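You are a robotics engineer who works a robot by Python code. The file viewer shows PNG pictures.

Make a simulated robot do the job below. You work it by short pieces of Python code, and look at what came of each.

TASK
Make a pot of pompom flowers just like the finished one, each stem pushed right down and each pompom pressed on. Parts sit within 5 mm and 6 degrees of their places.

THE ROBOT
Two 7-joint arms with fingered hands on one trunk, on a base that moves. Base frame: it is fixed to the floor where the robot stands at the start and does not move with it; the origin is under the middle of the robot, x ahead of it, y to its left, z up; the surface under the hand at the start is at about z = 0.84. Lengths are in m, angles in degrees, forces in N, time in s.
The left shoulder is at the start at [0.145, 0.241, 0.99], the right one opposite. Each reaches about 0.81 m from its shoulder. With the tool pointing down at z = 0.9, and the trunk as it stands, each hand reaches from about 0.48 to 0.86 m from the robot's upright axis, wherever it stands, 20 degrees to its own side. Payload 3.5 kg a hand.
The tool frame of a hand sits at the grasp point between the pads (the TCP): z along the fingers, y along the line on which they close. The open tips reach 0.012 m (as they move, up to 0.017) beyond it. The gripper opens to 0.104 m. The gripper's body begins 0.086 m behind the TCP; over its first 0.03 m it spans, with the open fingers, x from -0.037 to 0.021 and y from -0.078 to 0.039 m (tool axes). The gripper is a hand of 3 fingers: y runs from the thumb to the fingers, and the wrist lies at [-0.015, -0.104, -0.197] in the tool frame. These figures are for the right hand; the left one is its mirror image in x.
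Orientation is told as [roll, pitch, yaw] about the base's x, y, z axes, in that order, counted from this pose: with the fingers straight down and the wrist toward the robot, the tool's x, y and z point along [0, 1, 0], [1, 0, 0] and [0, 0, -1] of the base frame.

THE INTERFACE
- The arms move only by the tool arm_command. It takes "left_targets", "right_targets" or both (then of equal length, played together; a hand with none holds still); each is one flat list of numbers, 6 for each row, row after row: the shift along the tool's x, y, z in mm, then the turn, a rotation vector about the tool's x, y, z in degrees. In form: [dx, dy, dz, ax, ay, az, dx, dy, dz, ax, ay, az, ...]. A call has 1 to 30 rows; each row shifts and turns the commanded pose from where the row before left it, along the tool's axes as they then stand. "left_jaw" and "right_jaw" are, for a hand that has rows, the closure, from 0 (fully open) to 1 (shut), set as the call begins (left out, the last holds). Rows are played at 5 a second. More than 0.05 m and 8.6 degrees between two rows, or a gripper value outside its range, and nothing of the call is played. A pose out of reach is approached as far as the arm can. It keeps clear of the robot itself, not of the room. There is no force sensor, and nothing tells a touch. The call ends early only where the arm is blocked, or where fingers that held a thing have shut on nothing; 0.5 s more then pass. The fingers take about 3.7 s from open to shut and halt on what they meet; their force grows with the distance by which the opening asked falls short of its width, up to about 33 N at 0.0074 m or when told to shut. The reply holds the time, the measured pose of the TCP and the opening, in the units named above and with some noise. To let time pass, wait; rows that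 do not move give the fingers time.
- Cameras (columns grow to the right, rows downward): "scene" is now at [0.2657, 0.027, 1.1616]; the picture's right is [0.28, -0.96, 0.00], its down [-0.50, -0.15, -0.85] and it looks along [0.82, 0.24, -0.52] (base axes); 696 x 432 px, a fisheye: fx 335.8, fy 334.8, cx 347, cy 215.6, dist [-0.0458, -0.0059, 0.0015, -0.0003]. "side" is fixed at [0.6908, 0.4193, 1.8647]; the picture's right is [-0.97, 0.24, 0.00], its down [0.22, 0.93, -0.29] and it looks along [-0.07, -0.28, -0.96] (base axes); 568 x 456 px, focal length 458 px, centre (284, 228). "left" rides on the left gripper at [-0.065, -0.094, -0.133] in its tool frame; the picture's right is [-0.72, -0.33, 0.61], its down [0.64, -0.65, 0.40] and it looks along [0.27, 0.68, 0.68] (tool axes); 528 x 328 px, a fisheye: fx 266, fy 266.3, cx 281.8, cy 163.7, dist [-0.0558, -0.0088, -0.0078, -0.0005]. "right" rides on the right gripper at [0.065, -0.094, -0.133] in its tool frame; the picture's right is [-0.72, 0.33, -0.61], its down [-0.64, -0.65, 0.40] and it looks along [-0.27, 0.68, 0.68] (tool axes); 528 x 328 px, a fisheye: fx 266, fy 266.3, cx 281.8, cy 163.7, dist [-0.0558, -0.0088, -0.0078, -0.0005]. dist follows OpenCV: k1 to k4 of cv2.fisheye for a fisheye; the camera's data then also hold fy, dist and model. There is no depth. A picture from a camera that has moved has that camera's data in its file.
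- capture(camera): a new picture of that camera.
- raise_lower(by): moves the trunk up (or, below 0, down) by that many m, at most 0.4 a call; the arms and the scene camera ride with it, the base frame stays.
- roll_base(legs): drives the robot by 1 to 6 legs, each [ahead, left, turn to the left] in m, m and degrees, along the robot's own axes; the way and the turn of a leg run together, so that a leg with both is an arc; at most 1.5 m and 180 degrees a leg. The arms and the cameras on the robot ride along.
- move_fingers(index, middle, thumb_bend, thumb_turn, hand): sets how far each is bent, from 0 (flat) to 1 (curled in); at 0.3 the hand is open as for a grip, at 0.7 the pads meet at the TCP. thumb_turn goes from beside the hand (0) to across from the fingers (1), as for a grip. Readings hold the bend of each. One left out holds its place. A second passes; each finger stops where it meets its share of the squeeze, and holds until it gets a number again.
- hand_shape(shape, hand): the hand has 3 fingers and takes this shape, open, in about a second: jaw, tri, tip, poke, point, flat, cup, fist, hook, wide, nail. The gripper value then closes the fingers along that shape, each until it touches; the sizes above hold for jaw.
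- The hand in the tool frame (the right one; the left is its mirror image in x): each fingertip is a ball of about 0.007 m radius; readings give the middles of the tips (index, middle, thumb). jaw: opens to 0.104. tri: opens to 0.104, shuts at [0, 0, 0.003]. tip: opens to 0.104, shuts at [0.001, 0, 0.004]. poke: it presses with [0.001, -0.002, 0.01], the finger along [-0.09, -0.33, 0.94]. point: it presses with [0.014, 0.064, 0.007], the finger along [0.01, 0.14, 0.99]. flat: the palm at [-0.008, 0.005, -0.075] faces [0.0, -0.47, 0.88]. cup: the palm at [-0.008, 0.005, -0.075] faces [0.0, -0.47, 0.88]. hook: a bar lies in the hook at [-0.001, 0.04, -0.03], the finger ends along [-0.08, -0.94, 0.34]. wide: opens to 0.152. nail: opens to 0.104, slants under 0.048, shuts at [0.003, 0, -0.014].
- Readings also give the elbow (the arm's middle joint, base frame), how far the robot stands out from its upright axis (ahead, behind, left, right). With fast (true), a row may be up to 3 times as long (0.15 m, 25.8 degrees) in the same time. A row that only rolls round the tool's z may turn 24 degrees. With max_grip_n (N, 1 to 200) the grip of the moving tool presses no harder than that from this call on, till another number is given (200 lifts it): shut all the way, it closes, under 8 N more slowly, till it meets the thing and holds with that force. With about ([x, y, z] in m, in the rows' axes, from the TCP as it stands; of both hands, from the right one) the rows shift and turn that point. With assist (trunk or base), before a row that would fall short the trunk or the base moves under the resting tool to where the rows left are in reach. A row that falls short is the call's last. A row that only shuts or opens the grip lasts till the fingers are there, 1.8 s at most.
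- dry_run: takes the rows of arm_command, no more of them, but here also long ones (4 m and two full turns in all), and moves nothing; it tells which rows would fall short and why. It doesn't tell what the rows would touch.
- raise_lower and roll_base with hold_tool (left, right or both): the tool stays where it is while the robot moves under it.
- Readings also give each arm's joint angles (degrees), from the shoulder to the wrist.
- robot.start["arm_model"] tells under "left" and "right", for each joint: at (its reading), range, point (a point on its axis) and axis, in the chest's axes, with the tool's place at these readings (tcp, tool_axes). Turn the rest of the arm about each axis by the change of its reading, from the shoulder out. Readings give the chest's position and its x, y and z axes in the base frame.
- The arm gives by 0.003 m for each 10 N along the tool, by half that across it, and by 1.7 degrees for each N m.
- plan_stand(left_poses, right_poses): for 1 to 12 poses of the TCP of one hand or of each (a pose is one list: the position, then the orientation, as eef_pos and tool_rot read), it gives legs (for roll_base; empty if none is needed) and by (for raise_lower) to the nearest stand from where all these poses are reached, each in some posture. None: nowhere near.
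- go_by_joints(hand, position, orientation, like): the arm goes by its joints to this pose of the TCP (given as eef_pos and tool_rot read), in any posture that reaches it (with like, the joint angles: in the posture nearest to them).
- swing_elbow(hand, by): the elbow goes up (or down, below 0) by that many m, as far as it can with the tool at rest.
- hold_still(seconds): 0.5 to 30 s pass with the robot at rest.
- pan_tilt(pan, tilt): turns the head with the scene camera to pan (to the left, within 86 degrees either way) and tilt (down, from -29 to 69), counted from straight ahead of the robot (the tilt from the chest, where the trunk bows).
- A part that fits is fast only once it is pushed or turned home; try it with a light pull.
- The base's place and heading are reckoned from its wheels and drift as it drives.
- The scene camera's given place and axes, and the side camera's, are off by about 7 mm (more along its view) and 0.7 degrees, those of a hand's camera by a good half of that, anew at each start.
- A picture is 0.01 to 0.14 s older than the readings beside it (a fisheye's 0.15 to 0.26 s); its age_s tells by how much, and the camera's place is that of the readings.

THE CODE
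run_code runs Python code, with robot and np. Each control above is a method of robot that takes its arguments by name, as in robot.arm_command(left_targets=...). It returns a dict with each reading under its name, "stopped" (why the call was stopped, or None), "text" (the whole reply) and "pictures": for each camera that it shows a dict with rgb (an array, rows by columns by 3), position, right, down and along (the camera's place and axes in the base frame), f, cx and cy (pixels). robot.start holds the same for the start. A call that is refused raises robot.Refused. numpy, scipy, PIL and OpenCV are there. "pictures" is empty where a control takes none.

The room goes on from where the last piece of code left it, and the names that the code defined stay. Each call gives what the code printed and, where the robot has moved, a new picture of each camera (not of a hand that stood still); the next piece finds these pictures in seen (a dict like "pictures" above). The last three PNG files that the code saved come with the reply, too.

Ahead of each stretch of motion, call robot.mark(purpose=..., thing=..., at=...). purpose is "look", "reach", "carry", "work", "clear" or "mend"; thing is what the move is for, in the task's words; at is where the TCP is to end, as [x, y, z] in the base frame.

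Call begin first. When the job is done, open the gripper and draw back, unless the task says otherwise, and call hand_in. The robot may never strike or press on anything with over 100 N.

Request:
begin()

```text
The code runs in /workdir/runs/start0.
clock: 0.0
left_eef_pos: [0.4834, 0.3112, 1.1789]
left_tool_rot: [-0.1, 0.0, 0.0]
left_opening: 0.1038
left_shape: jaw
left_bend: [0.3, 0.3, 0.3, 0.97]
left_fingertips: [[-0.0058, 0.0581, 0.003], [0.0107, 0.0588, 0.0037], [0.0002, -0.0586, 0.0022]]
left_joint angles: [158.5, 51.4, -73.6, 87.1, 96.2, -115.2, 38.0]
left_elbow: [0.2801, 0.458, 1.149]
right_eef_pos: [0.5634, -0.116, 1.1089]
right_tool_rot: [0.0, 0.0, 0.0]
right_opening: 0.1039
right_shape: jaw
right_bend: [0.3, 0.3, 0.3, 0.97]
right_fingertips: [[0.0066, 0.058, 0.0026], [-0.0109, 0.0586, 0.0043], [-0.0007, -0.0593, 0.0021]]
right_joint angles: [134.8, 22.9, -58.7, 87.7, 75.9, -115.2, 58.4]
right_elbow: [0.4012, -0.3343, 1.1222]
trunk travel left (down, up): [-0.091, 0.663]
robot x, y, heading: [-0.0011, 0.0034, -0.1]
stands out: [0.64, 0.24, 0.53, 0.41]
chest position: [0.1271, -0.0004, 0.9971]
chest axes: [[0.9362, 0.0, -0.3515], [0.0, 1.0, 0.0], [0.3515, 0.0, 0.9362]]
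head pan, tilt: [16.2, 31.5]
at 0 s; pictures: scene, right, left, side
```

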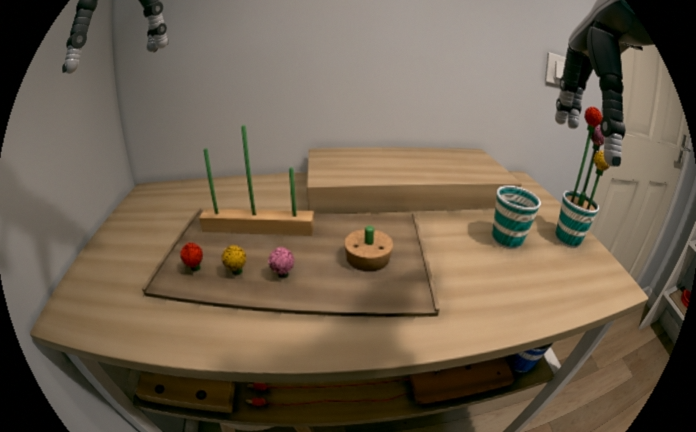

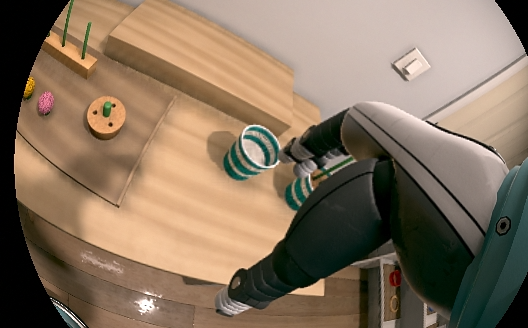

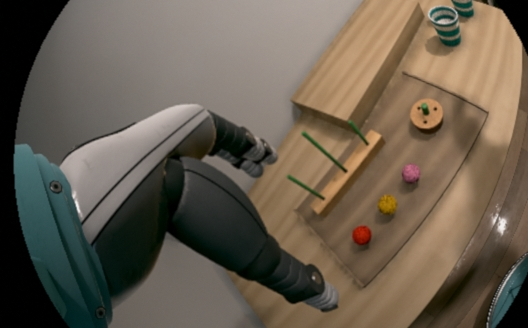

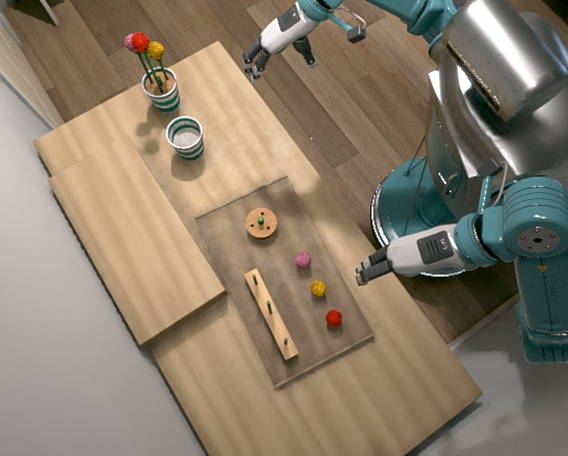

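```python
import cv2, json, os
from PIL import Image
print(robot.start.keys())
for k,v in robot.start['pictures'].items():
    print(k,{a:(b if a!='rgb' else b.shape) for a,b in v.items()})
print(robot.start['arm_model'])
print(os.getcwd(), os.listdir('.'))
def crop(p,box,s,name):
    im=Image.fromarray(p['rgb'] if isinstance(p,dict) else p).crop(box)
    im=im.resize((im.width*s,im.height*s),Image.BICUBIC); im.save(name)
P0=robot.start['pictures']
crop(P0['scene'],(470,90,640,260),6,'a.png')
crop(P0['side'],(100,15,240,175),6,'b.png')
crop(P0['scene'],(160,110,420,290),4,'c.png')
```

```text
dict_keys(['stopped', 'text', 'clock', 'left_eef_pos', 'left_tool_rot', 'left_opening', 'left_shape', 'left_bend', 'left_fingertips', 'left_joint angles', 'left_elbow', 'right_eef_pos', 'right_tool_rot', 'right_opening', 'right_shape', 'right_bend', 'right_fingertips', 'right_joint angles', 'right_elbow', 'trunk travel left (down, up)', 'robot x, y, heading', 'stands out', 'chest position', 'chest axes', 'head pan, tilt', 'pictures', 'arm_model'])
scene {'position': array([0.2657, 0.027 , 1.1616]), 'right': array([ 0.279 , -0.9603,  0.    ]), 'down': array([-0.5011, -0.1456, -0.8531]), 'along': array([ 0.8192,  0.238 , -0.5218]), 'f': 335.8, 'cx': 347.0, 'cy': 215.6, 'fy': 334.8, 'dist': array([-0.0458, -0.0059,  0.0015, -0.0003]), 'model': 'fisheye', 'age_s': 0.221, 'rgb': (432, 696, 3)}
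right {'position': array([ 0.471 , -0.0527,  1.2424]), 'right': array([ 0.3271, -0.7192,  0.613 ]), 'down': array([-0.6528, -0.6409, -0.4037]), 'along': array([ 0.6832, -0.2682, -0.6791]), 'f': 266.0, 'cx': 281.8, 'cy': 163.7, 'fy': 266.3, 'dist': array([-0.0558, -0.0088, -0.0078, -0.0005]), 'model': 'fisheye', 'age_s': 0.203, 'rgb': (328, 528, 3)}
left {'position': array([0.3879, 0.2481, 1.3122]), 'right': array([-0.3266, -0.7202, -0.6121]), 'down': array([-0.6537,  0.6399, -0.404 ]), 'along': array([ 0.6826,  0.2681, -0.6798]), 'f': 266.0, 'cx': 281.8, 'cy': 163.7, 'fy': 266.3, 'dist': array([-0.0558, -0.0088, -0.0078, -0.0005]), 'model': 'fisheye', 'age_s': 0.174, 'rgb': (328, 528, 3)}
side {'position': array([0.6908, 0.4193, 1.8647]), 'right': array([-0.972 ,  0.2351,  0.    ]), 'down': array([ 0.2248,  0.9295, -0.2923]), 'along': array([-0.0687, -0.2841, -0.9563]), 'f': 458.4, 'cx': 284.0, 'cy': 228.0, 'age_s': 0.066, 'rgb': (456, 568, 3)}
{'left': {'at': [158.54, 51.43, -73.61, 87.08, 96.16, -115.17, 38.04], 'range': [[-66.0, 170.0], [-23.0, 147.0], [-147.0, 147.0], [2.0, 144.0], [-164.0, 164.0], [-115.0, 115.0], [-172.0, 172.0]], 'point': [[0.02, 0.1735, 0.0], [0.02, 0.2405, 0.0], [0.0406, 0.3113, 0.0525], [0.0892, 0.4591, 0.198], [0.0978, 0.4327, 0.2874], [0.1022, 0.3272, 0.4445], [0.1486, 0.3272, 0.415]], 'axis': [[0.0, -1.0, 0.0], [-0.9307, 0.0, 0.3659], [-0.2282, -0.7818, -0.5803], [0.9736, -0.1759, -0.1458], [-0.0235, 0.5577, -0.8297], [-0.3304, -0.7876, -0.52], [-0.844, 0.0, 0.5364]], 'slides': [False, False, False, False, False, False, False], 'tcp': [0.2693, 0.3121, 0.2965], 'tool_axes': [[-0.0001, 1.0, -0.0001], [0.9363, 0.0002, 0.3512], [0.3512, -0.0001, -0.9363]]}, 'right': {'at': [134.85, 22.86, -58.7, 87.7, 75.92, -115.17, 58.38], 'range': [[-66.0, 170.0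], [-23.0, 147.0], [-147.0, 147.0], [2.0, 144.0], [-164.0, 164.0], [-115.0, 115.0], [-172.0, 172.0]], 'point': [[0.02, -0.1735, 0.0], [0.02, -0.2405, 0.0], [0.0791, -0.2757, 0.0588], [0.2133, -0.3351, 0.2133], [0.2228, -0.2784, 0.2872], [0.203, -0.1325, 0.4061], [0.2494, -0.1325, 0.3766]], 'axis': [[0.0, -1.0, 0.0], [0.7052, 0.0, -0.709], [0.6533, -0.3885, 0.6498], [-0.7457, -0.4788, 0.4634], [-0.1047, 0.7711, 0.6281], [0.4568, -0.5237, 0.7191], [0.8441, 0.0, -0.5362]], 'slides': [False, False, False, False, False, False, False], 'tcp': [0.3701, -0.1174, 0.2581], 'tool_axes': [[-0.0004, 1.0, -0.0007], [0.9362, 0.0006, 0.3514], [0.3514, -0.0005, -0.9362]]}}
/workdir/runs/start0 ['now.json', '.link', '.new', '.mark', '.shown', 'printed.txt', 'pics']
at 0 s; pictures: a.png, b.png, c.png
```

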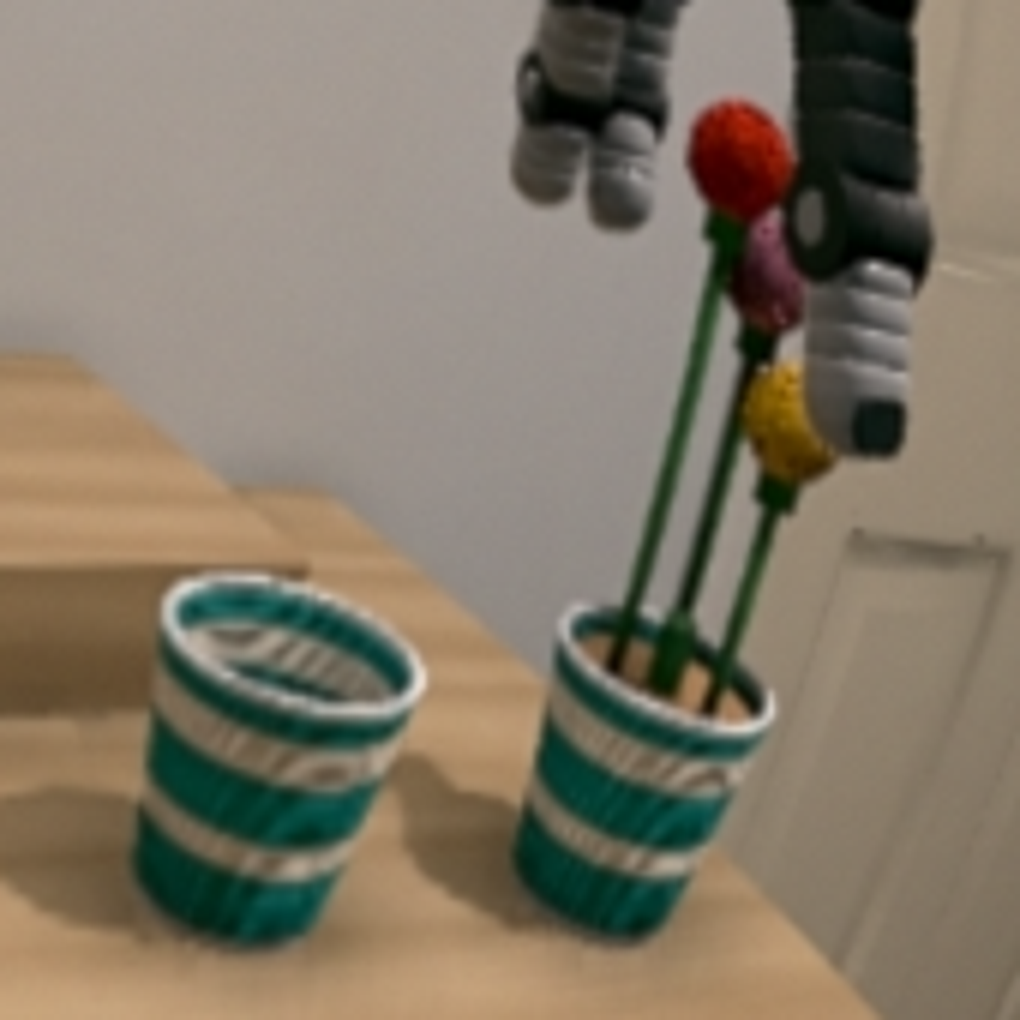

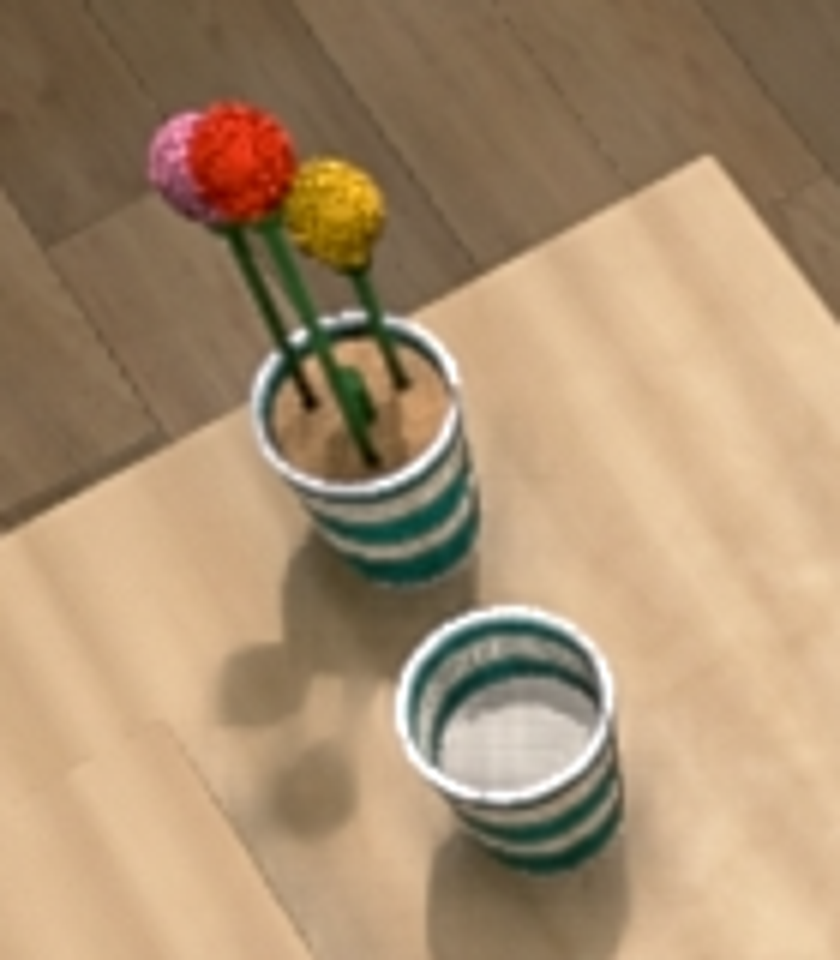

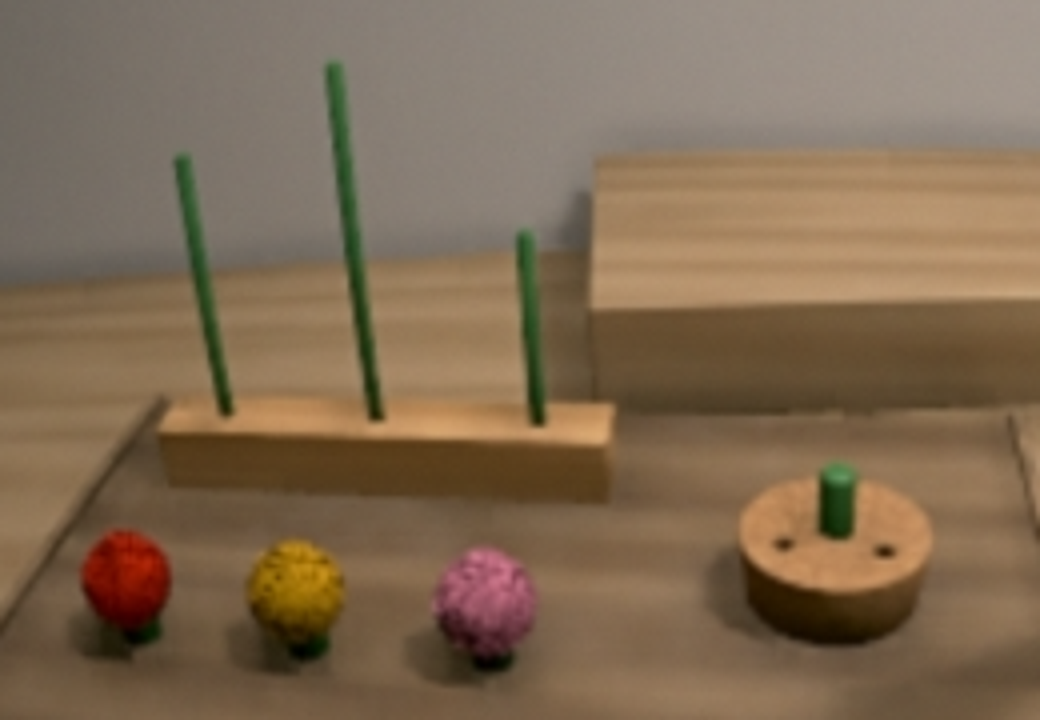

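```python
from scipy.spatial.transform import Rotation as Rot
from scipy.optimize import least_squares
def cap(cam,n=4):
    ps=[robot.capture(camera=cam) for _ in range(n)]
    pp=[r['pictures'][cam] for r in ps]
    p=dict(pp[-1])
    p['rgbf']=np.mean([q['rgb'].astype(np.float32) for q in pp],0)
    p['rgb']=p['rgbf'].round().astype(np.uint8)
    for k in ['position','right','down','along']:
        p[k]=np.mean([q[k] for q in pp],0)
    p['reads']=[{k:v for k,v in r.items() if k!='pictures'} for r in ps]
    p['all']=pp
    return p
import time
t=time.time()
A={c:cap(c,6) for c in ['scene','side','left','right']}
print(time.time()-t)
print(A['right']['reads'][0])
for c in A: print(c,[np.round(q['position'],4) for q in A[c]['all']])
crop(A['side'],(225,195,365,375),6,'a.png')
crop(A['right'],(10,0,170,160),6,'b.png')
crop(A['left'],(270,80,470,260),5,'c.png')
```

```text
6.9633893966674805
{'stopped': None, 'text': 'taken', 'taken': ''}
scene [array([0.2657, 0.027 , 1.1616]), array([0.2657, 0.027 , 1.1616]), array([0.2657, 0.027 , 1.1616]), array([0.2657, 0.027 , 1.1616]), array([0.2657, 0.027 , 1.1616]), array([0.2657, 0.027 , 1.1616])]
side [array([0.6908, 0.4193, 1.8647]), array([0.6908, 0.4193, 1.8647]), array([0.6908, 0.4193, 1.8647]), array([0.6908, 0.4193, 1.8647]), array([0.6908, 0.4193, 1.8647]), array([0.6908, 0.4193, 1.8647])]
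left [array([0.3879, 0.2481, 1.3122]), array([0.3879, 0.2481, 1.3122]), array([0.3879, 0.2481, 1.3122]), array([0.3879, 0.2481, 1.3122]), array([0.3879, 0.2481, 1.3122]), array([0.3879, 0.2481, 1.3122])]
right [array([ 0.471 , -0.0527,  1.2424]), array([ 0.471 , -0.0527,  1.2424]), array([ 0.471 , -0.0527,  1.2424]), array([ 0.471 , -0.0527,  1.2424]), array([ 0.471 , -0.0527,  1.2424]), array([ 0.471 , -0.0527,  1.2424])]
at 0 s; pictures: a.png, b.png, c.png
```

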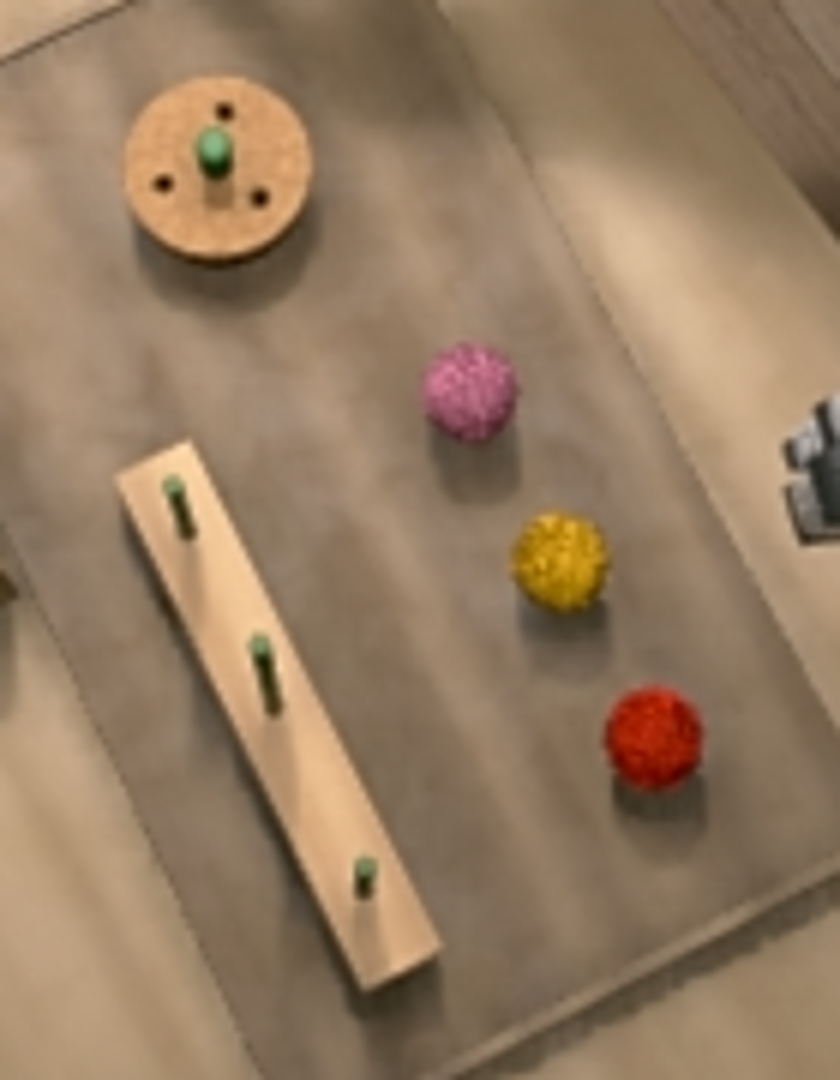

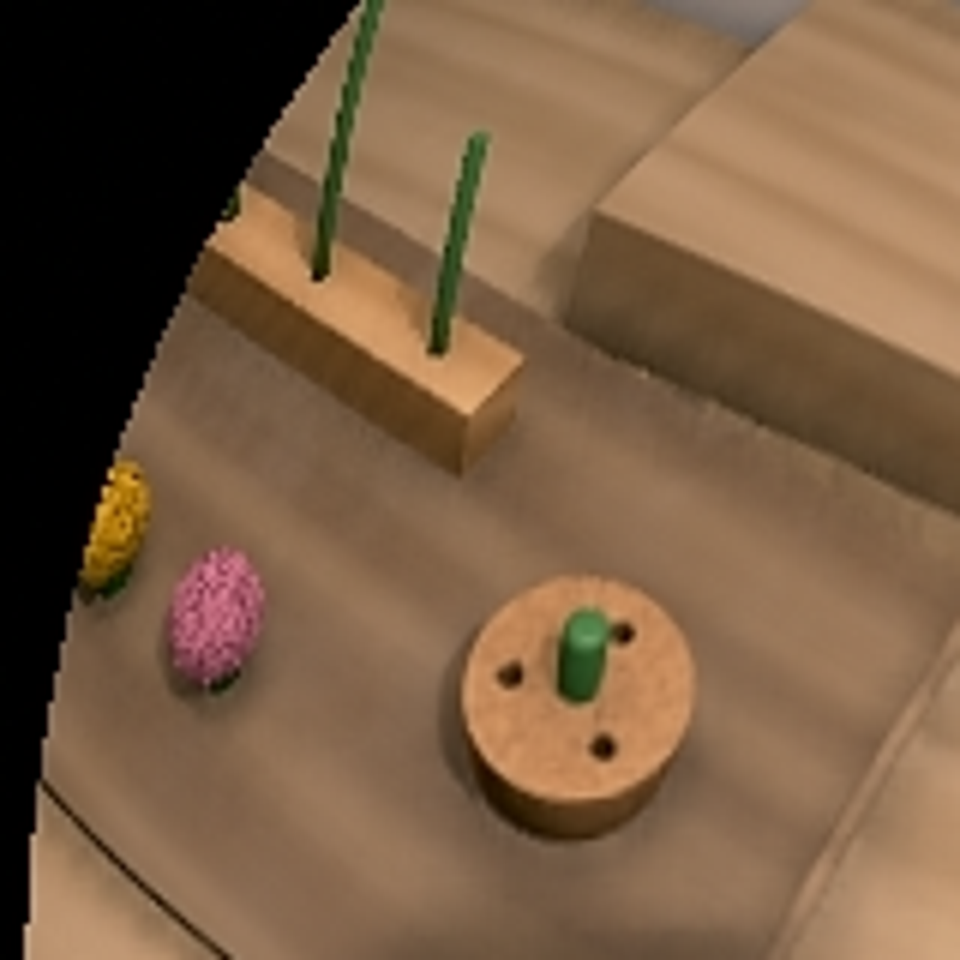

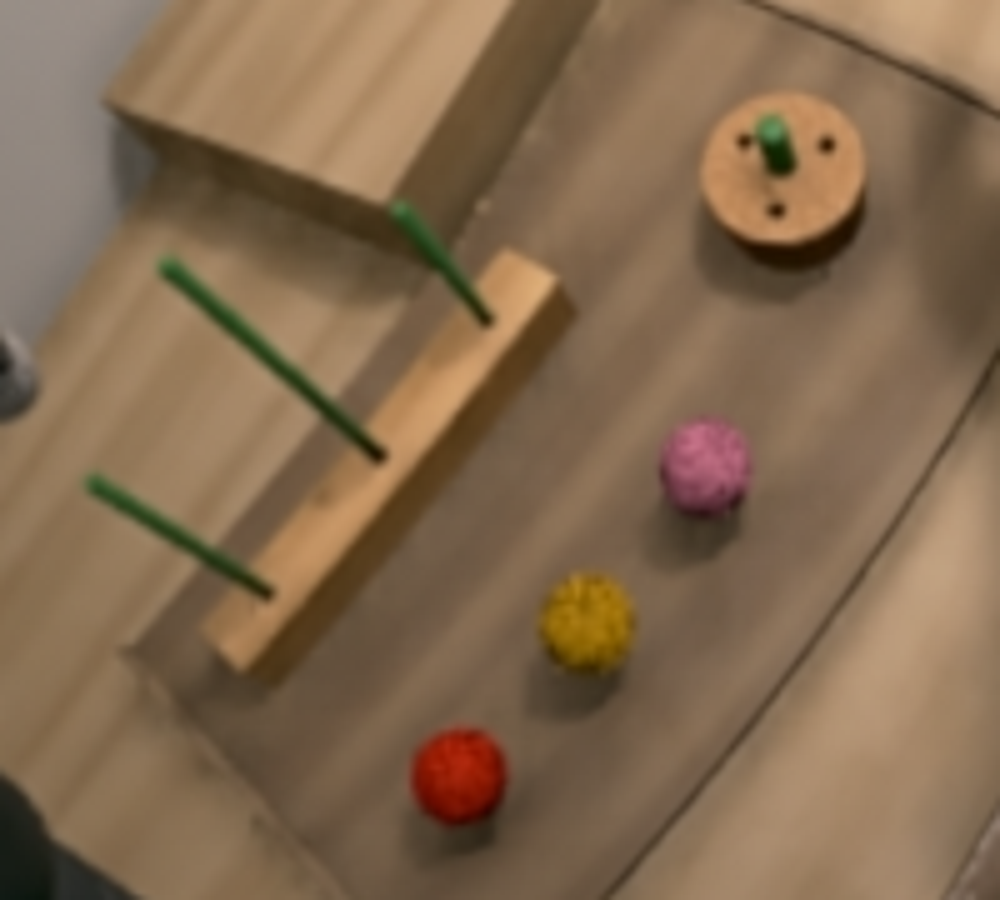

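```python
def Rcam(p): return np.stack([p['right'],p['down'],p['along']],1)
def orth(R):
    u,s,vt=np.linalg.svd(R); return u@vt
def proj_c(p,Xc):
    Xc=np.atleast_2d(Xc)
    if p.get('model')=='fisheye':
        r=np.hypot(Xc[:,0],Xc[:,1])+1e-12; th=np.arctan2(r,Xc[:,2]); k=p['dist']
        td=th*(1+k[0]*th**2+k[1]*th**4+k[2]*th**6+k[3]*th**8)
        return np.stack([p['f']*td*Xc[:,0]/r+p['cx'],p['fy']*td*Xc[:,1]/r+p['cy']],1)
    return np.stack([p['f']*Xc[:,0]/Xc[:,2]+p['cx'],p['f']*Xc[:,1]/Xc[:,2]+p['cy']],1)
def proj(p,X):
    return proj_c(p,(np.atleast_2d(X)-p['position'])@orth(Rcam(p)))
def ray_c(p,uv):
    uv=np.atleast_2d(np.array(uv,float))
    x=(uv[:,0]-p['cx'])/p['f']; y=(uv[:,1]-p['cy'])/p.get('fy',p['f'])
    if p.get('model')=='fisheye':
        td=np.hypot(x,y)+1e-12; th=td.copy(); k=p['dist']
        for _ in range(20):
            f=th*(1+k[0]*th**2+k[1]*th**4+k[2]*th**6+k[3]*th**8)-td
            th-=f/(1+3*k[0]*th**2+5*k[1]*th**4+7*k[2]*th**6+9*k[3]*th**8)
        return np.stack([np.sin(th)*x/td,np.sin(th)*y/td,np.cos(th)],1)
    d=np.stack([x,y,np.ones_like(x)],1); return d/np.linalg.norm(d,axis=1,keepdims=True)
def ray(p,uv): return ray_c(p,uv)@orth(Rcam(p)).T
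def onz(p,uv,z):
    d=ray(p,uv); return (p['position']+d*((z-p['position'][2])/d[:,2:3])).squeeze()
def tri(obs):
    M=np.zeros((3,3)); b=np.zeros(3)
    for p,uv in obs:
        d=ray(p,uv)[0]; Q=np.eye(3)-np.outer(d,d); M+=Q; b+=Q@p['position']
    X=np.linalg.solve(M,b)
    X=least_squares(lambda X:np.concatenate([proj(p,X)[0]-uv for p,uv in obs]),X,x_scale=0.001).x
    return X,[np.round(proj(p,X)[0]-uv,2) for p,uv in obs]
def uc(o,s,x,y): return np.array([o[0]+x/s-0.5,o[1]+y/s-0.5])
crop(A['scene'],(0,100,696,400),2,'a.png')
crop(A['side'],(0,0,568,456),2,'b.png')
im=np.vstack([A['left']['rgb'],A['right']['rgb']]); crop(im,(0,0,528,656),2,'c.png')
```

```text
at 0 s; pictures: a.png, b.png, c.png
```

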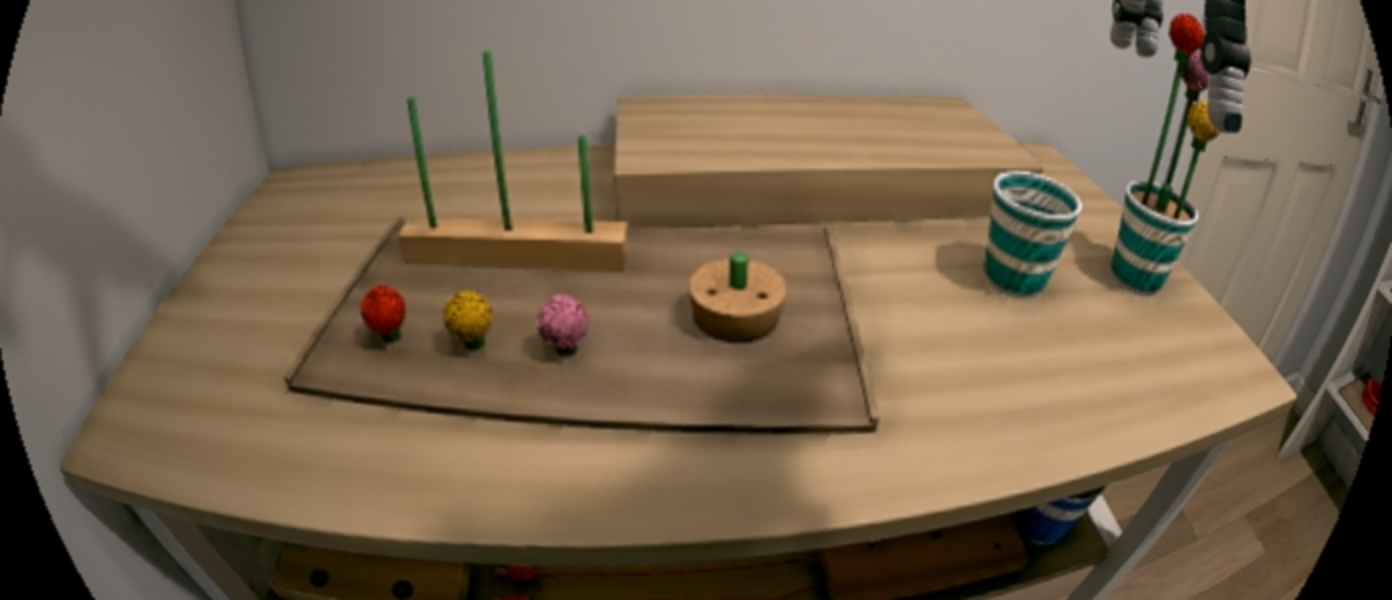

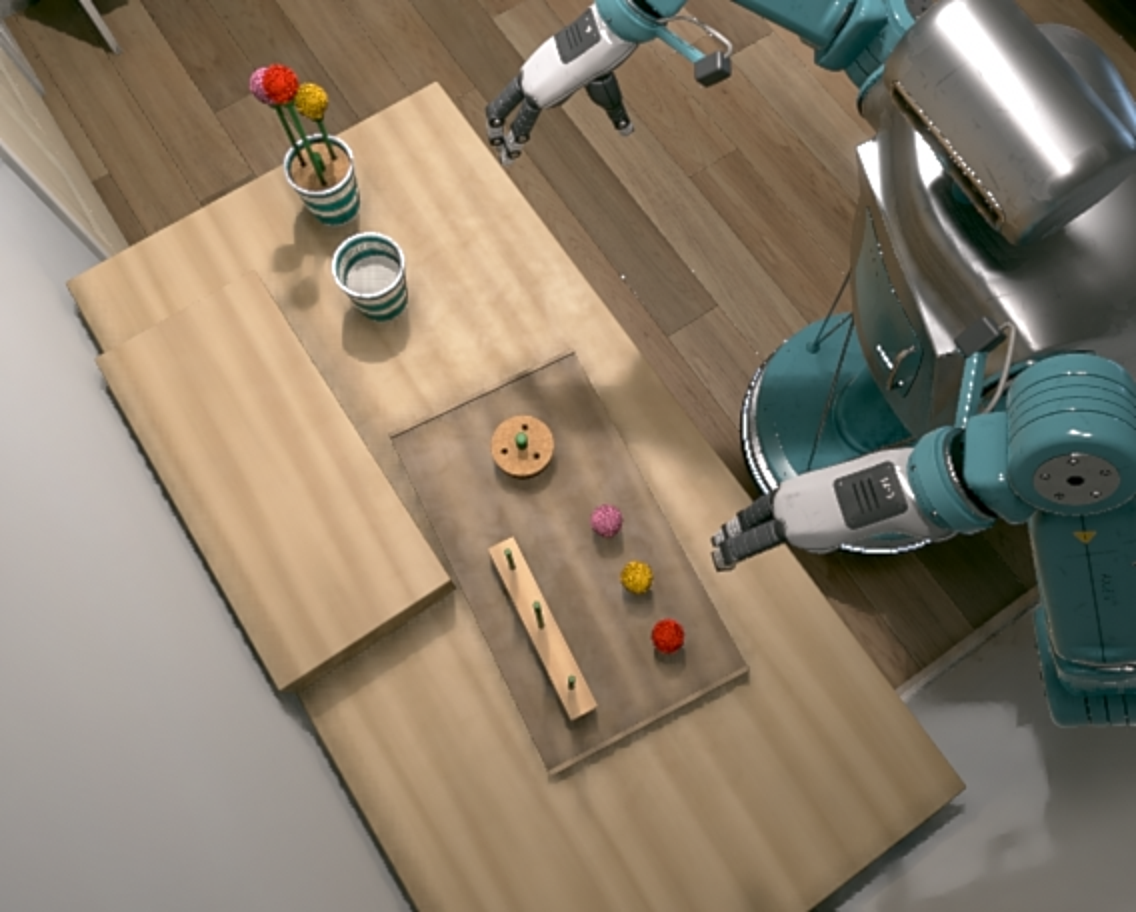

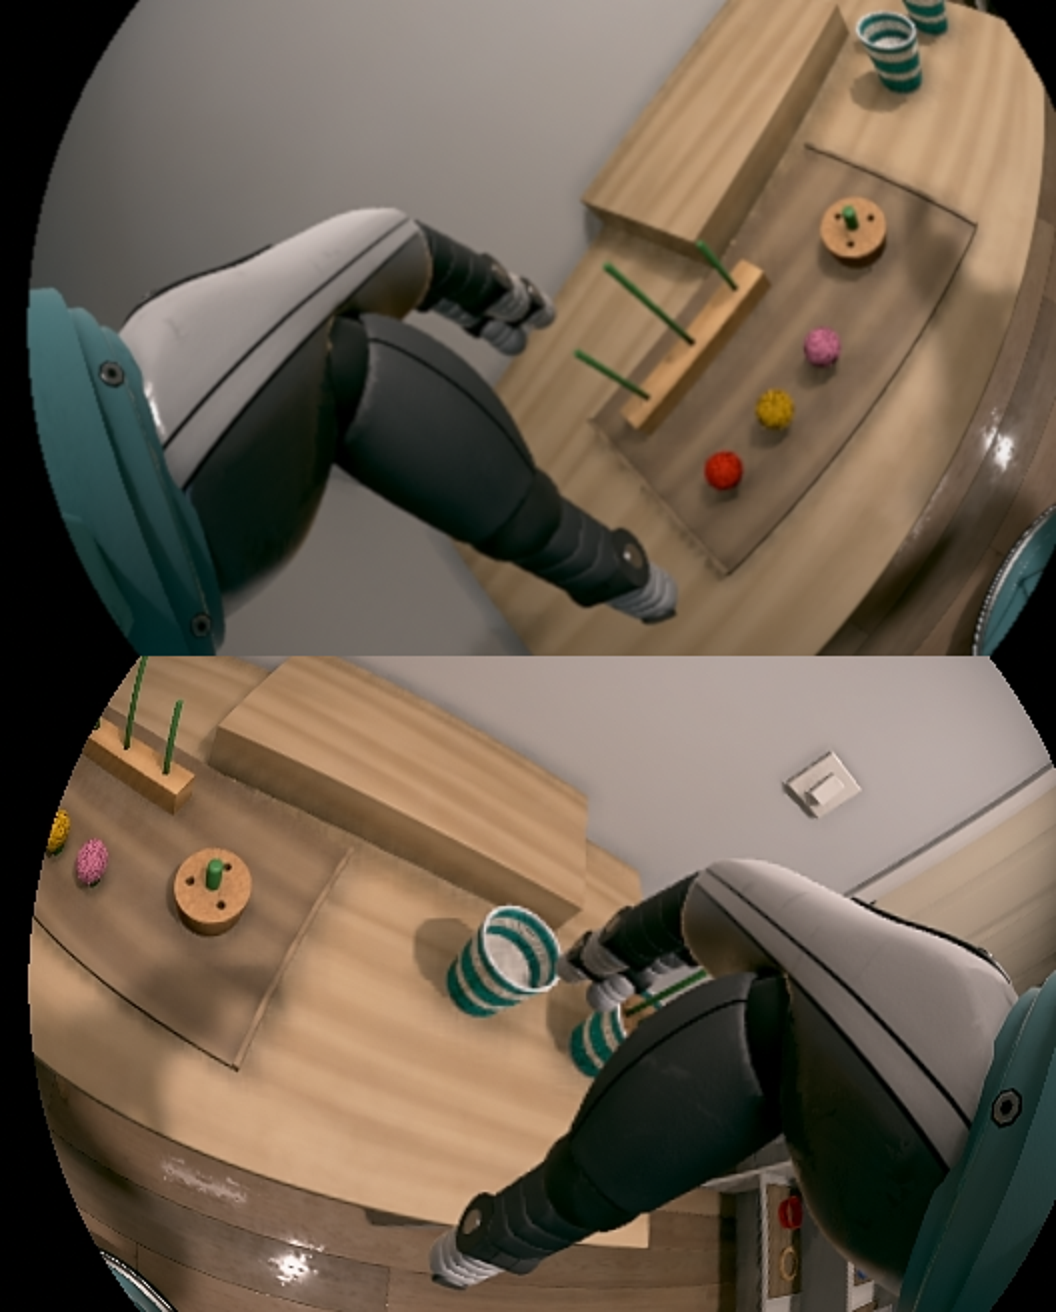

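```python
OBS={}  # name -> list of (viewname, uv, sigma)
def add(view,o,s,d,sig=0.4):
    for k,(x,y) in d.items():
        OBS[k]=[e for e in OBS.get(k,[]) if e[0]!=view]+[(view,uc(o,s,x,y),sig)]
VIEWS={'scene0':('scene',A['scene']),'side0':('side',A['side']),'left0':('left',A['left']),'right0':('right',A['right'])}
add('side0',(225,195),6,dict(h1=(224,111),h2=(163,183),h3=(260,198),peg=(213,145),pink=(470,392),yel=(561,562),red=(654,738),
   Stop=(175,487),Ltop=(260,645),Mtop=(365,867),Sb=(188,531),Lb=(274,707),Mb=(363,890),rk1=(190,440),rk2=(116,477),rk3=(442,950),rk4=(368,990)),0.3)
add('right0',(10,0),6,dict(h1=(603,747),h2=(623,633),h3=(511,675),peg=(588,626),pink=(217,615),Stop=(479,137),Sb=(437,348),Lb=(320,274),rk1=(470,416),rk2=(524,358),ri1=(597,210)),0.3)
add('left0',(270,80),5,dict(h1=(827,145),h2=(745,141),h3=(777,210),peg=(771,130),pink=(706,466),yel=(588,622),red=(460,776),Stop=(400,210),Ltop=(169,267),Mtop=(95,485),
   Sb=(487,320),Lb=(381,457),Mb=(268,595),rk1=(560,279),rk2=(508,246),rk3=(243,672),rk4=(203,635),ri1=(384,209),ri2=(104,101)),0.35)
add('scene0',(160,110),4,dict(h1=(885,551),h3=(784,544),peg=(839,473),pink=(486,602),yel=(296,591),red=(127,578),Stop=(525,235),Ltop=(334,66),Mtop=(182,159),
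   Sb=(538,421),Lb=(376,416),Mb=(227,412),rk1=(611,445),rk2=(615,404),rk3=(159,432),ri1=(591,311),ri2=(597,157)),0.35)
add('scene0',(470,90),6,dict(Fred=(741,160)),0.3)
add('side0',(100,15),6,dict(Fred=(242,161)),0.3)
add('scene0',(0,100),2,dict(t1=(1295,397),t2=(62,467),t3=(1053,146),tr1=(876,421),tr2=(288,380),tr3=(827,229),ri3=(966,99)),0.7)
add('side0',(0,0),2,dict(t1=(437,81),t2=(965,787),t3=(67,284),tr1=(573,351),tr2=(748,669),tr3=(390,436),ri1=(451,580),ri2=(280,689),ri3=(97,357)),0.7)
add('left0',(0,0),2,dict(tr1=(976,224),tr3=(805,145)),0.7)
add('right0',(0,-328),2,dict(t1=(649,1247),tr1=(236,1067),ri3=(587,794),t3=(639,872)),0.7)
for k,v in OBS.items():
    X,e=tri([(VIEWS[n][1],uv) for n,uv,s in v]); print(k,X.round(4),e)
CAMS=['scene','side','left','right']
def corr(p,c):
    q=dict(p); R=orth(Rcam(p)); q['position']=p['position']+R@c[:3]
    R2=R@Rot.from_rotvec(c[3:6]).as_matrix(); q['right'],q['down'],q['along']=R2.T
    return q
PRI={'scene':[.004,.004,.007]+[np.radians(.45)]*3,'side':[.004,.004,.007]+[np.radians(.45)]*3,'left':[.0025,.0025,.004]+[np.radians(.28)]*3,'right':[.0025,.0025,.004]+[np.radians(.28)]*3}
def ba(extra=None):
    names=[k for k in OBS if len(OBS[k])>1]
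    X0=np.array([tri([(VIEWS[n][1],uv) for n,uv,s in OBS[k]])[0] for k in names])
    def res(x):
        C={c:x[6*i:6*i+6] for i,c in enumerate(CAMS)}; X=dict(zip(names,x[24:].reshape(-1,3)))
        r=[C[c]/PRI[c] for c in CAMS]
        for vn,(c,p) in VIEWS.items():
            L=[(k,uv,s) for k in names for n,uv,s in OBS[k] if n==vn]
            if not L: continue
            q=corr(p,C[c]); r.append(((proj(q,np.array([X[k] for k,_,_ in L]))-np.array([u for _,u,_ in L]))/np.array([s for _,_,s in L])[:,None]).ravel())
        for g,s in [(['h1','h2','h3'],.0003),(['pink','yel','red'],.0004),(['rk1','rk2','rk3','rk4','Sb','Lb','Mb'],.0005),(['t1','t2','t3'],.0005),(['tr1','tr2','tr3'],.0005),(['ri1','ri2','ri3'],.0005)]:
            z=np.array([X[k][2] for k in g]); r.append((z-z.mean())/s)
        if extra: r.append(extra(C,X))
        return np.concatenate(r)
    s=least_squares(res,np.r_[np.zeros(24),X0.ravel()],x_scale=0.001,loss='soft_l1',f_scale=2)
    cov=np.linalg.inv(s.jac.T@s.jac); sd=np.sqrt(np.diag(cov))
    C={c:s.x[6*i:6*i+6] for i,c in enumerate(CAMS)}; X=dict(zip(names,s.x[24:].reshape(-1,3)))
    print('rms',np.sqrt(np.mean(s.fun**2)))
    for i,c in enumerate(CAMS): print(c,(C[c][:3]*1e3).round(1),np.degrees(C[c][3:]).round(2),'sd',(sd[6*i:6*i+3]*1e3).round(1),np.degrees(sd[6*i+3:6*i+6]).round(2))
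    return C,X,dict(zip(names,sd[24:].reshape(-1,3)))
C,X,SD=ba()
for k in X: print(k,X[k].round(4),(SD[k]*1e3).round(1),[np.round(proj(corr(VIEWS[n][1],C[VIEWS[n][0]]),X[k])[0]-uv,1).tolist() for n,uv,s in OBS[k]])
```

```text
h1 [0.6564 0.0858 0.8724] [array([2.48, 2.89]), array([1.69, 0.97]), array([0.08, 2.97]), array([ 2.33, -2.6 ])]
h2 [0.6842 0.1066 0.8799] [array([2.51, 1.09]), array([ 2.47, -0.37]), array([0.15, 0.35])]
h3 [0.6507 0.1221 0.8726] [array([2.51, 2.59]), array([1.62, 1.08]), array([0.01, 3.1 ]), array([ 2.51, -2.71])]
peg [0.6641 0.106  0.898 ] [array([2.46, 2.71]), array([1.5 , 1.31]), array([-0.27,  2.63]), array([ 2.26, -2.62])]
pink [0.5908 0.2122 0.8706] [array([3.05, 2.27]), array([1.36, 0.99]), array([-0.05,  3.8 ]), array([ 3.87, -2.95])]
yel [0.5742 0.2805 0.87  ] [array([3.05, 2.02]), array([0.  , 3.67]), array([ 5.08, -2.29])]
red [0.5572 0.3491 0.8707] [array([3.52, 1.85]), array([0.02, 3.25]), array([ 5.48, -2.1 ])]
Stop [0.7034 0.2395 0.9601] [array([3.06, 2.48]), array([1.51, 1.32]), array([-0.31,  2.71]), array([ 3.67, -2.76])]
Ltop [0.6876 0.3065 1.03  ] [array([3.22, 2.4 ]), array([-0.49,  2.2 ]), array([ 5.33, -1.71])]
Mtop [0.6708 0.3753 0.9941] [array([3.58, 2.24]), array([-0.31,  2.16]), array([ 5.79, -1.62])]
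Sb [0.7032 0.24   0.8752] [array([3.22, 2.69]), array([1.54, 0.97]), array([-0.05,  2.83]), array([ 3.8 , -2.69])]
Lb [0.6864 0.3082 0.8755] [array([3.58, 2.35]), array([1.36, 0.75]), array([-0.29,  2.75]), array([ 4.56, -2.36])]
Mb [0.6708 0.3768 0.8743] [array([3.5 , 2.34]), array([-0.05,  2.24]), array([ 5.4 , -1.88])]
rk1 [0.6962 0.2062 0.8737] [array([2.67, 2.39]), array([1.55, 1.5 ]), array([-0.16,  2.64]), array([ 2.85, -2.81])]
rk2 [0.7247 0.2138 0.8754] [array([3.02, 2.39]), array([1.57, 0.94]), array([-0.43,  2.94]), array([ 3.57, -2.54])]
rk3 [0.6495 0.4021 0.8723] [array([3.11, 2.03]), array([0.22, 2.56]), array([ 5.23, -1.99])]
rk4 [0.6819 0.4056 0.8727] [array([0.8 , 0.84]), array([ 0.54, -1.04])]
ri1 [0.7704 0.2417 0.8942] [array([1.04, 1.2 ]), array([-0.31,  1.97]), array([ 3.68, -2.48]), array([2.89, 2.8 ])]
ri2 [0.964  0.3109 0.8943] [array([-0.11,  1.16]), array([ 5.37, -1.89]), array([2.61, 3.14])]
Fred [ 0.8273 -0.2603  1.0864] [array([ 2.24, -0.9 ]), array([-0.27,  2.16])]
t1 [ 0.6684 -0.4446  0.8255] [array([ 2.18, -0.54]), array([-0.97,  1.68]), array([-1.03,  0.51])]
t2 [0.2849 0.5688 0.8325] [array([ 5.1 , -1.48]), array([ 4.53, -0.32])]
t3 [ 1.1746 -0.2492  0.8297] [array([ 0.83, -2.53]), array([0.17, 2.5 ]), array([0.6 , 2.92])]
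tr1 [ 0.578  -0.0072  0.8418] [array([ 1.05, -2.09]), array([1.89, 2.14]), array([0.52, 3.04]), array([2.03, 0.6 ])]
tr2 [0.4757 0.4021 0.8448] [array([ 4.08, -1.1 ]), array([4.95, 1.7 ])]
tr3 [0.8139 0.0501 0.8435] [array([ 3.6 , -1.96]), array([1.32, 3.23]), array([0.45, 1.92])]
ri3 [ 1.1156 -0.1003  0.8975] [array([ 2.26, -2.99]), array([0.95, 3.98]), array([1.17, 2.66])]
rms 0.5847828815426316
scene [ 1.1 -3.8  6.9] [ 0.31  0.65 -0.06] sd [2.1 2.6 2.7] [0.17 0.2  0.12]
side [3.8 2.1 1.9] [ 0.03  0.11 -0.51] sd [3.3 3.  5.3] [0.18 0.2  0.19]
left [-0.5  1.2 -2.7] [-0.13  0.05  0.05] sd [1.9 2.  2.7] [0.19 0.19 0.15]
right [1.2 0.8 5. ] [-0.17 -0.03  0.22] sd [2.  2.  2.9] [0.2  0.17 0.18]
h1 [0.6551 0.0833 0.8776] [3.3 2.  4.2] [[0.2, 0.1], [0.2, -0.1], [0.1, 0.0], [0.0, 0.1]]
h2 [0.6836 0.1059 0.8775] [3.4 2.1 4.2] [[0.1, 0.1], [0.1, -0.1], [0.1, -0.0]]
h3 [0.6497 0.1193 0.8775] [3.2 2.  4.2] [[-0.0, -0.1], [0.1, -0.1], [0.0, 0.0], [-0.1, 0.0]]
peg [0.663  0.1033 0.9024] [3.3 2.  4. ] [[0.0, -0.1], [-0.0, 0.1], [-0.2, -0.3], [-0.1, 0.1]]
pink [0.5909 0.209  0.8754] [3.  2.1 4.2] [[-0.1, -0.1], [-0.2, -0.0], [0.0, 0.2], [0.2, -0.2]]
yel [0.5739 0.2775 0.8756] [2.9 2.3 4.2] [[-0.1, -0.1], [0.0, 0.3], [0.1, -0.1]]
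red [0.5574 0.346  0.8756] [2.9 2.7 4.2] [[-0.0, 0.1], [0.0, 0.0], [0.0, 0.1]]
Stop [0.7027 0.2368 0.9623] [3.4 2.2 3.7] [[-0.3, -0.1], [-0.1, 0.2], [0.1, 0.2], [-0.1, -0.3]]
Ltop [0.6861 0.3045 1.0322] [3.2 2.4 3.2] [[0.1, 0.1], [-0.1, 0.0], [0.2, -0.0]]
Mtop [0.6693 0.373  0.997 ] [3.2 2.7 3.5] [[0.2, 0.1], [-0.0, -0.1], [0.2, 0.1]]
Sb [0.7025 0.237  0.8786] [3.5 2.3 4.2] [[-0.0, 0.1], [0.1, -0.1], [0.2, 0.1], [0.1, 0.0]]
Lb [0.686  0.3053 0.8786] [3.5 2.5 4.2] [[0.0, 0.1], [-0.1, -0.1], [-0.0, 0.1], [0.2, 0.3]]
Mb [0.6695 0.374  0.8787] [3.4 2.9 4.2] [[0.1, 0.2], [0.1, -0.2], [0.1, 0.3]]
rk1 [0.6949 0.2033 0.8781] [3.5 2.2 4.2] [[-0.2, -0.3], [-0.0, 0.2], [0.0, -0.2], [-0.7, -0.3]]
rk2 [0.7237 0.211  0.8786] [3.7 2.2 4.2] [[-0.1, -0.2], [0.1, -0.1], [-0.2, 0.5], [0.1, 0.3]]
rk3 [0.6479 0.3989 0.8781] [3.3 3.  4.3] [[-0.2, -0.2], [0.2, 0.0], [-0.4, -0.4]]
rk4 [0.675  0.4067 0.8782] [3.5 3.1 4.3] [[0.3, 0.1], [-0.1, -0.4]]
ri1 [0.7689 0.2388 0.8975] [4.  2.4 4.2] [[-0.4, -0.1], [0.0, -0.4], [0.0, -0.1], [-0.2, -0.1]]
ri2 [0.9589 0.3101 0.898 ] [5.4 3.  4.3] [[-0.2, 0.3], [0.4, 0.1], [0.3, 0.3]]
Fred [ 0.8234 -0.2553  1.0899] [4.2 3.7 3. ] [[0.1, -0.0], [-0.0, 0.1]]
t1 [ 0.6648 -0.4345  0.8364] [4.  5.5 4.6] [[0.8, 0.2], [-0.3, 0.3], [-0.4, -0.2]]
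t2 [0.288  0.5664 0.8364] [3.3 4.4 4.6] [[-0.2, 0.3], [-0.3, 0.2]]
t3 [ 1.166  -0.2444  0.8362] [7.4 4.7 4.7] [[-2.3, -0.9], [0.1, -0.8], [0.2, 0.6]]
tr1 [ 0.5768 -0.0081  0.8504] [3.  2.3 4.5] [[-0.5, 0.1], [0.3, -0.4], [0.2, -0.3], [0.3, -0.2]]
tr2 [0.4794 0.3974 0.8505] [2.9 3.2 4.5] [[-0.1, 0.1], [-0.2, -0.0]]
tr3 [0.8094 0.05   0.8505] [4.5 2.5 4.5] [[0.2, -0.1], [0.0, 0.4], [0.2, 0.1]]
ri3 [ 1.1115 -0.1004  0.898 ] [6.7 3.6 4.3] [[-0.4, 0.1], [-0.1, 0.6], [0.3, 1.4]]
at 0 s; pictures: none, as the robot has not moved
```

```python
V={n:corr(p,C[c]) for n,(c,p) in VIEWS.items()}
crop(A['side'],(115,22,215,167),8,'a.png')
crop(A['scene'],(485,100,625,255),8,'b.png')
crop(A['right'],(215,115,365,220),8,'c.png')
```

```text
at 0 s; pictures: a.png, b.png, c.png
```

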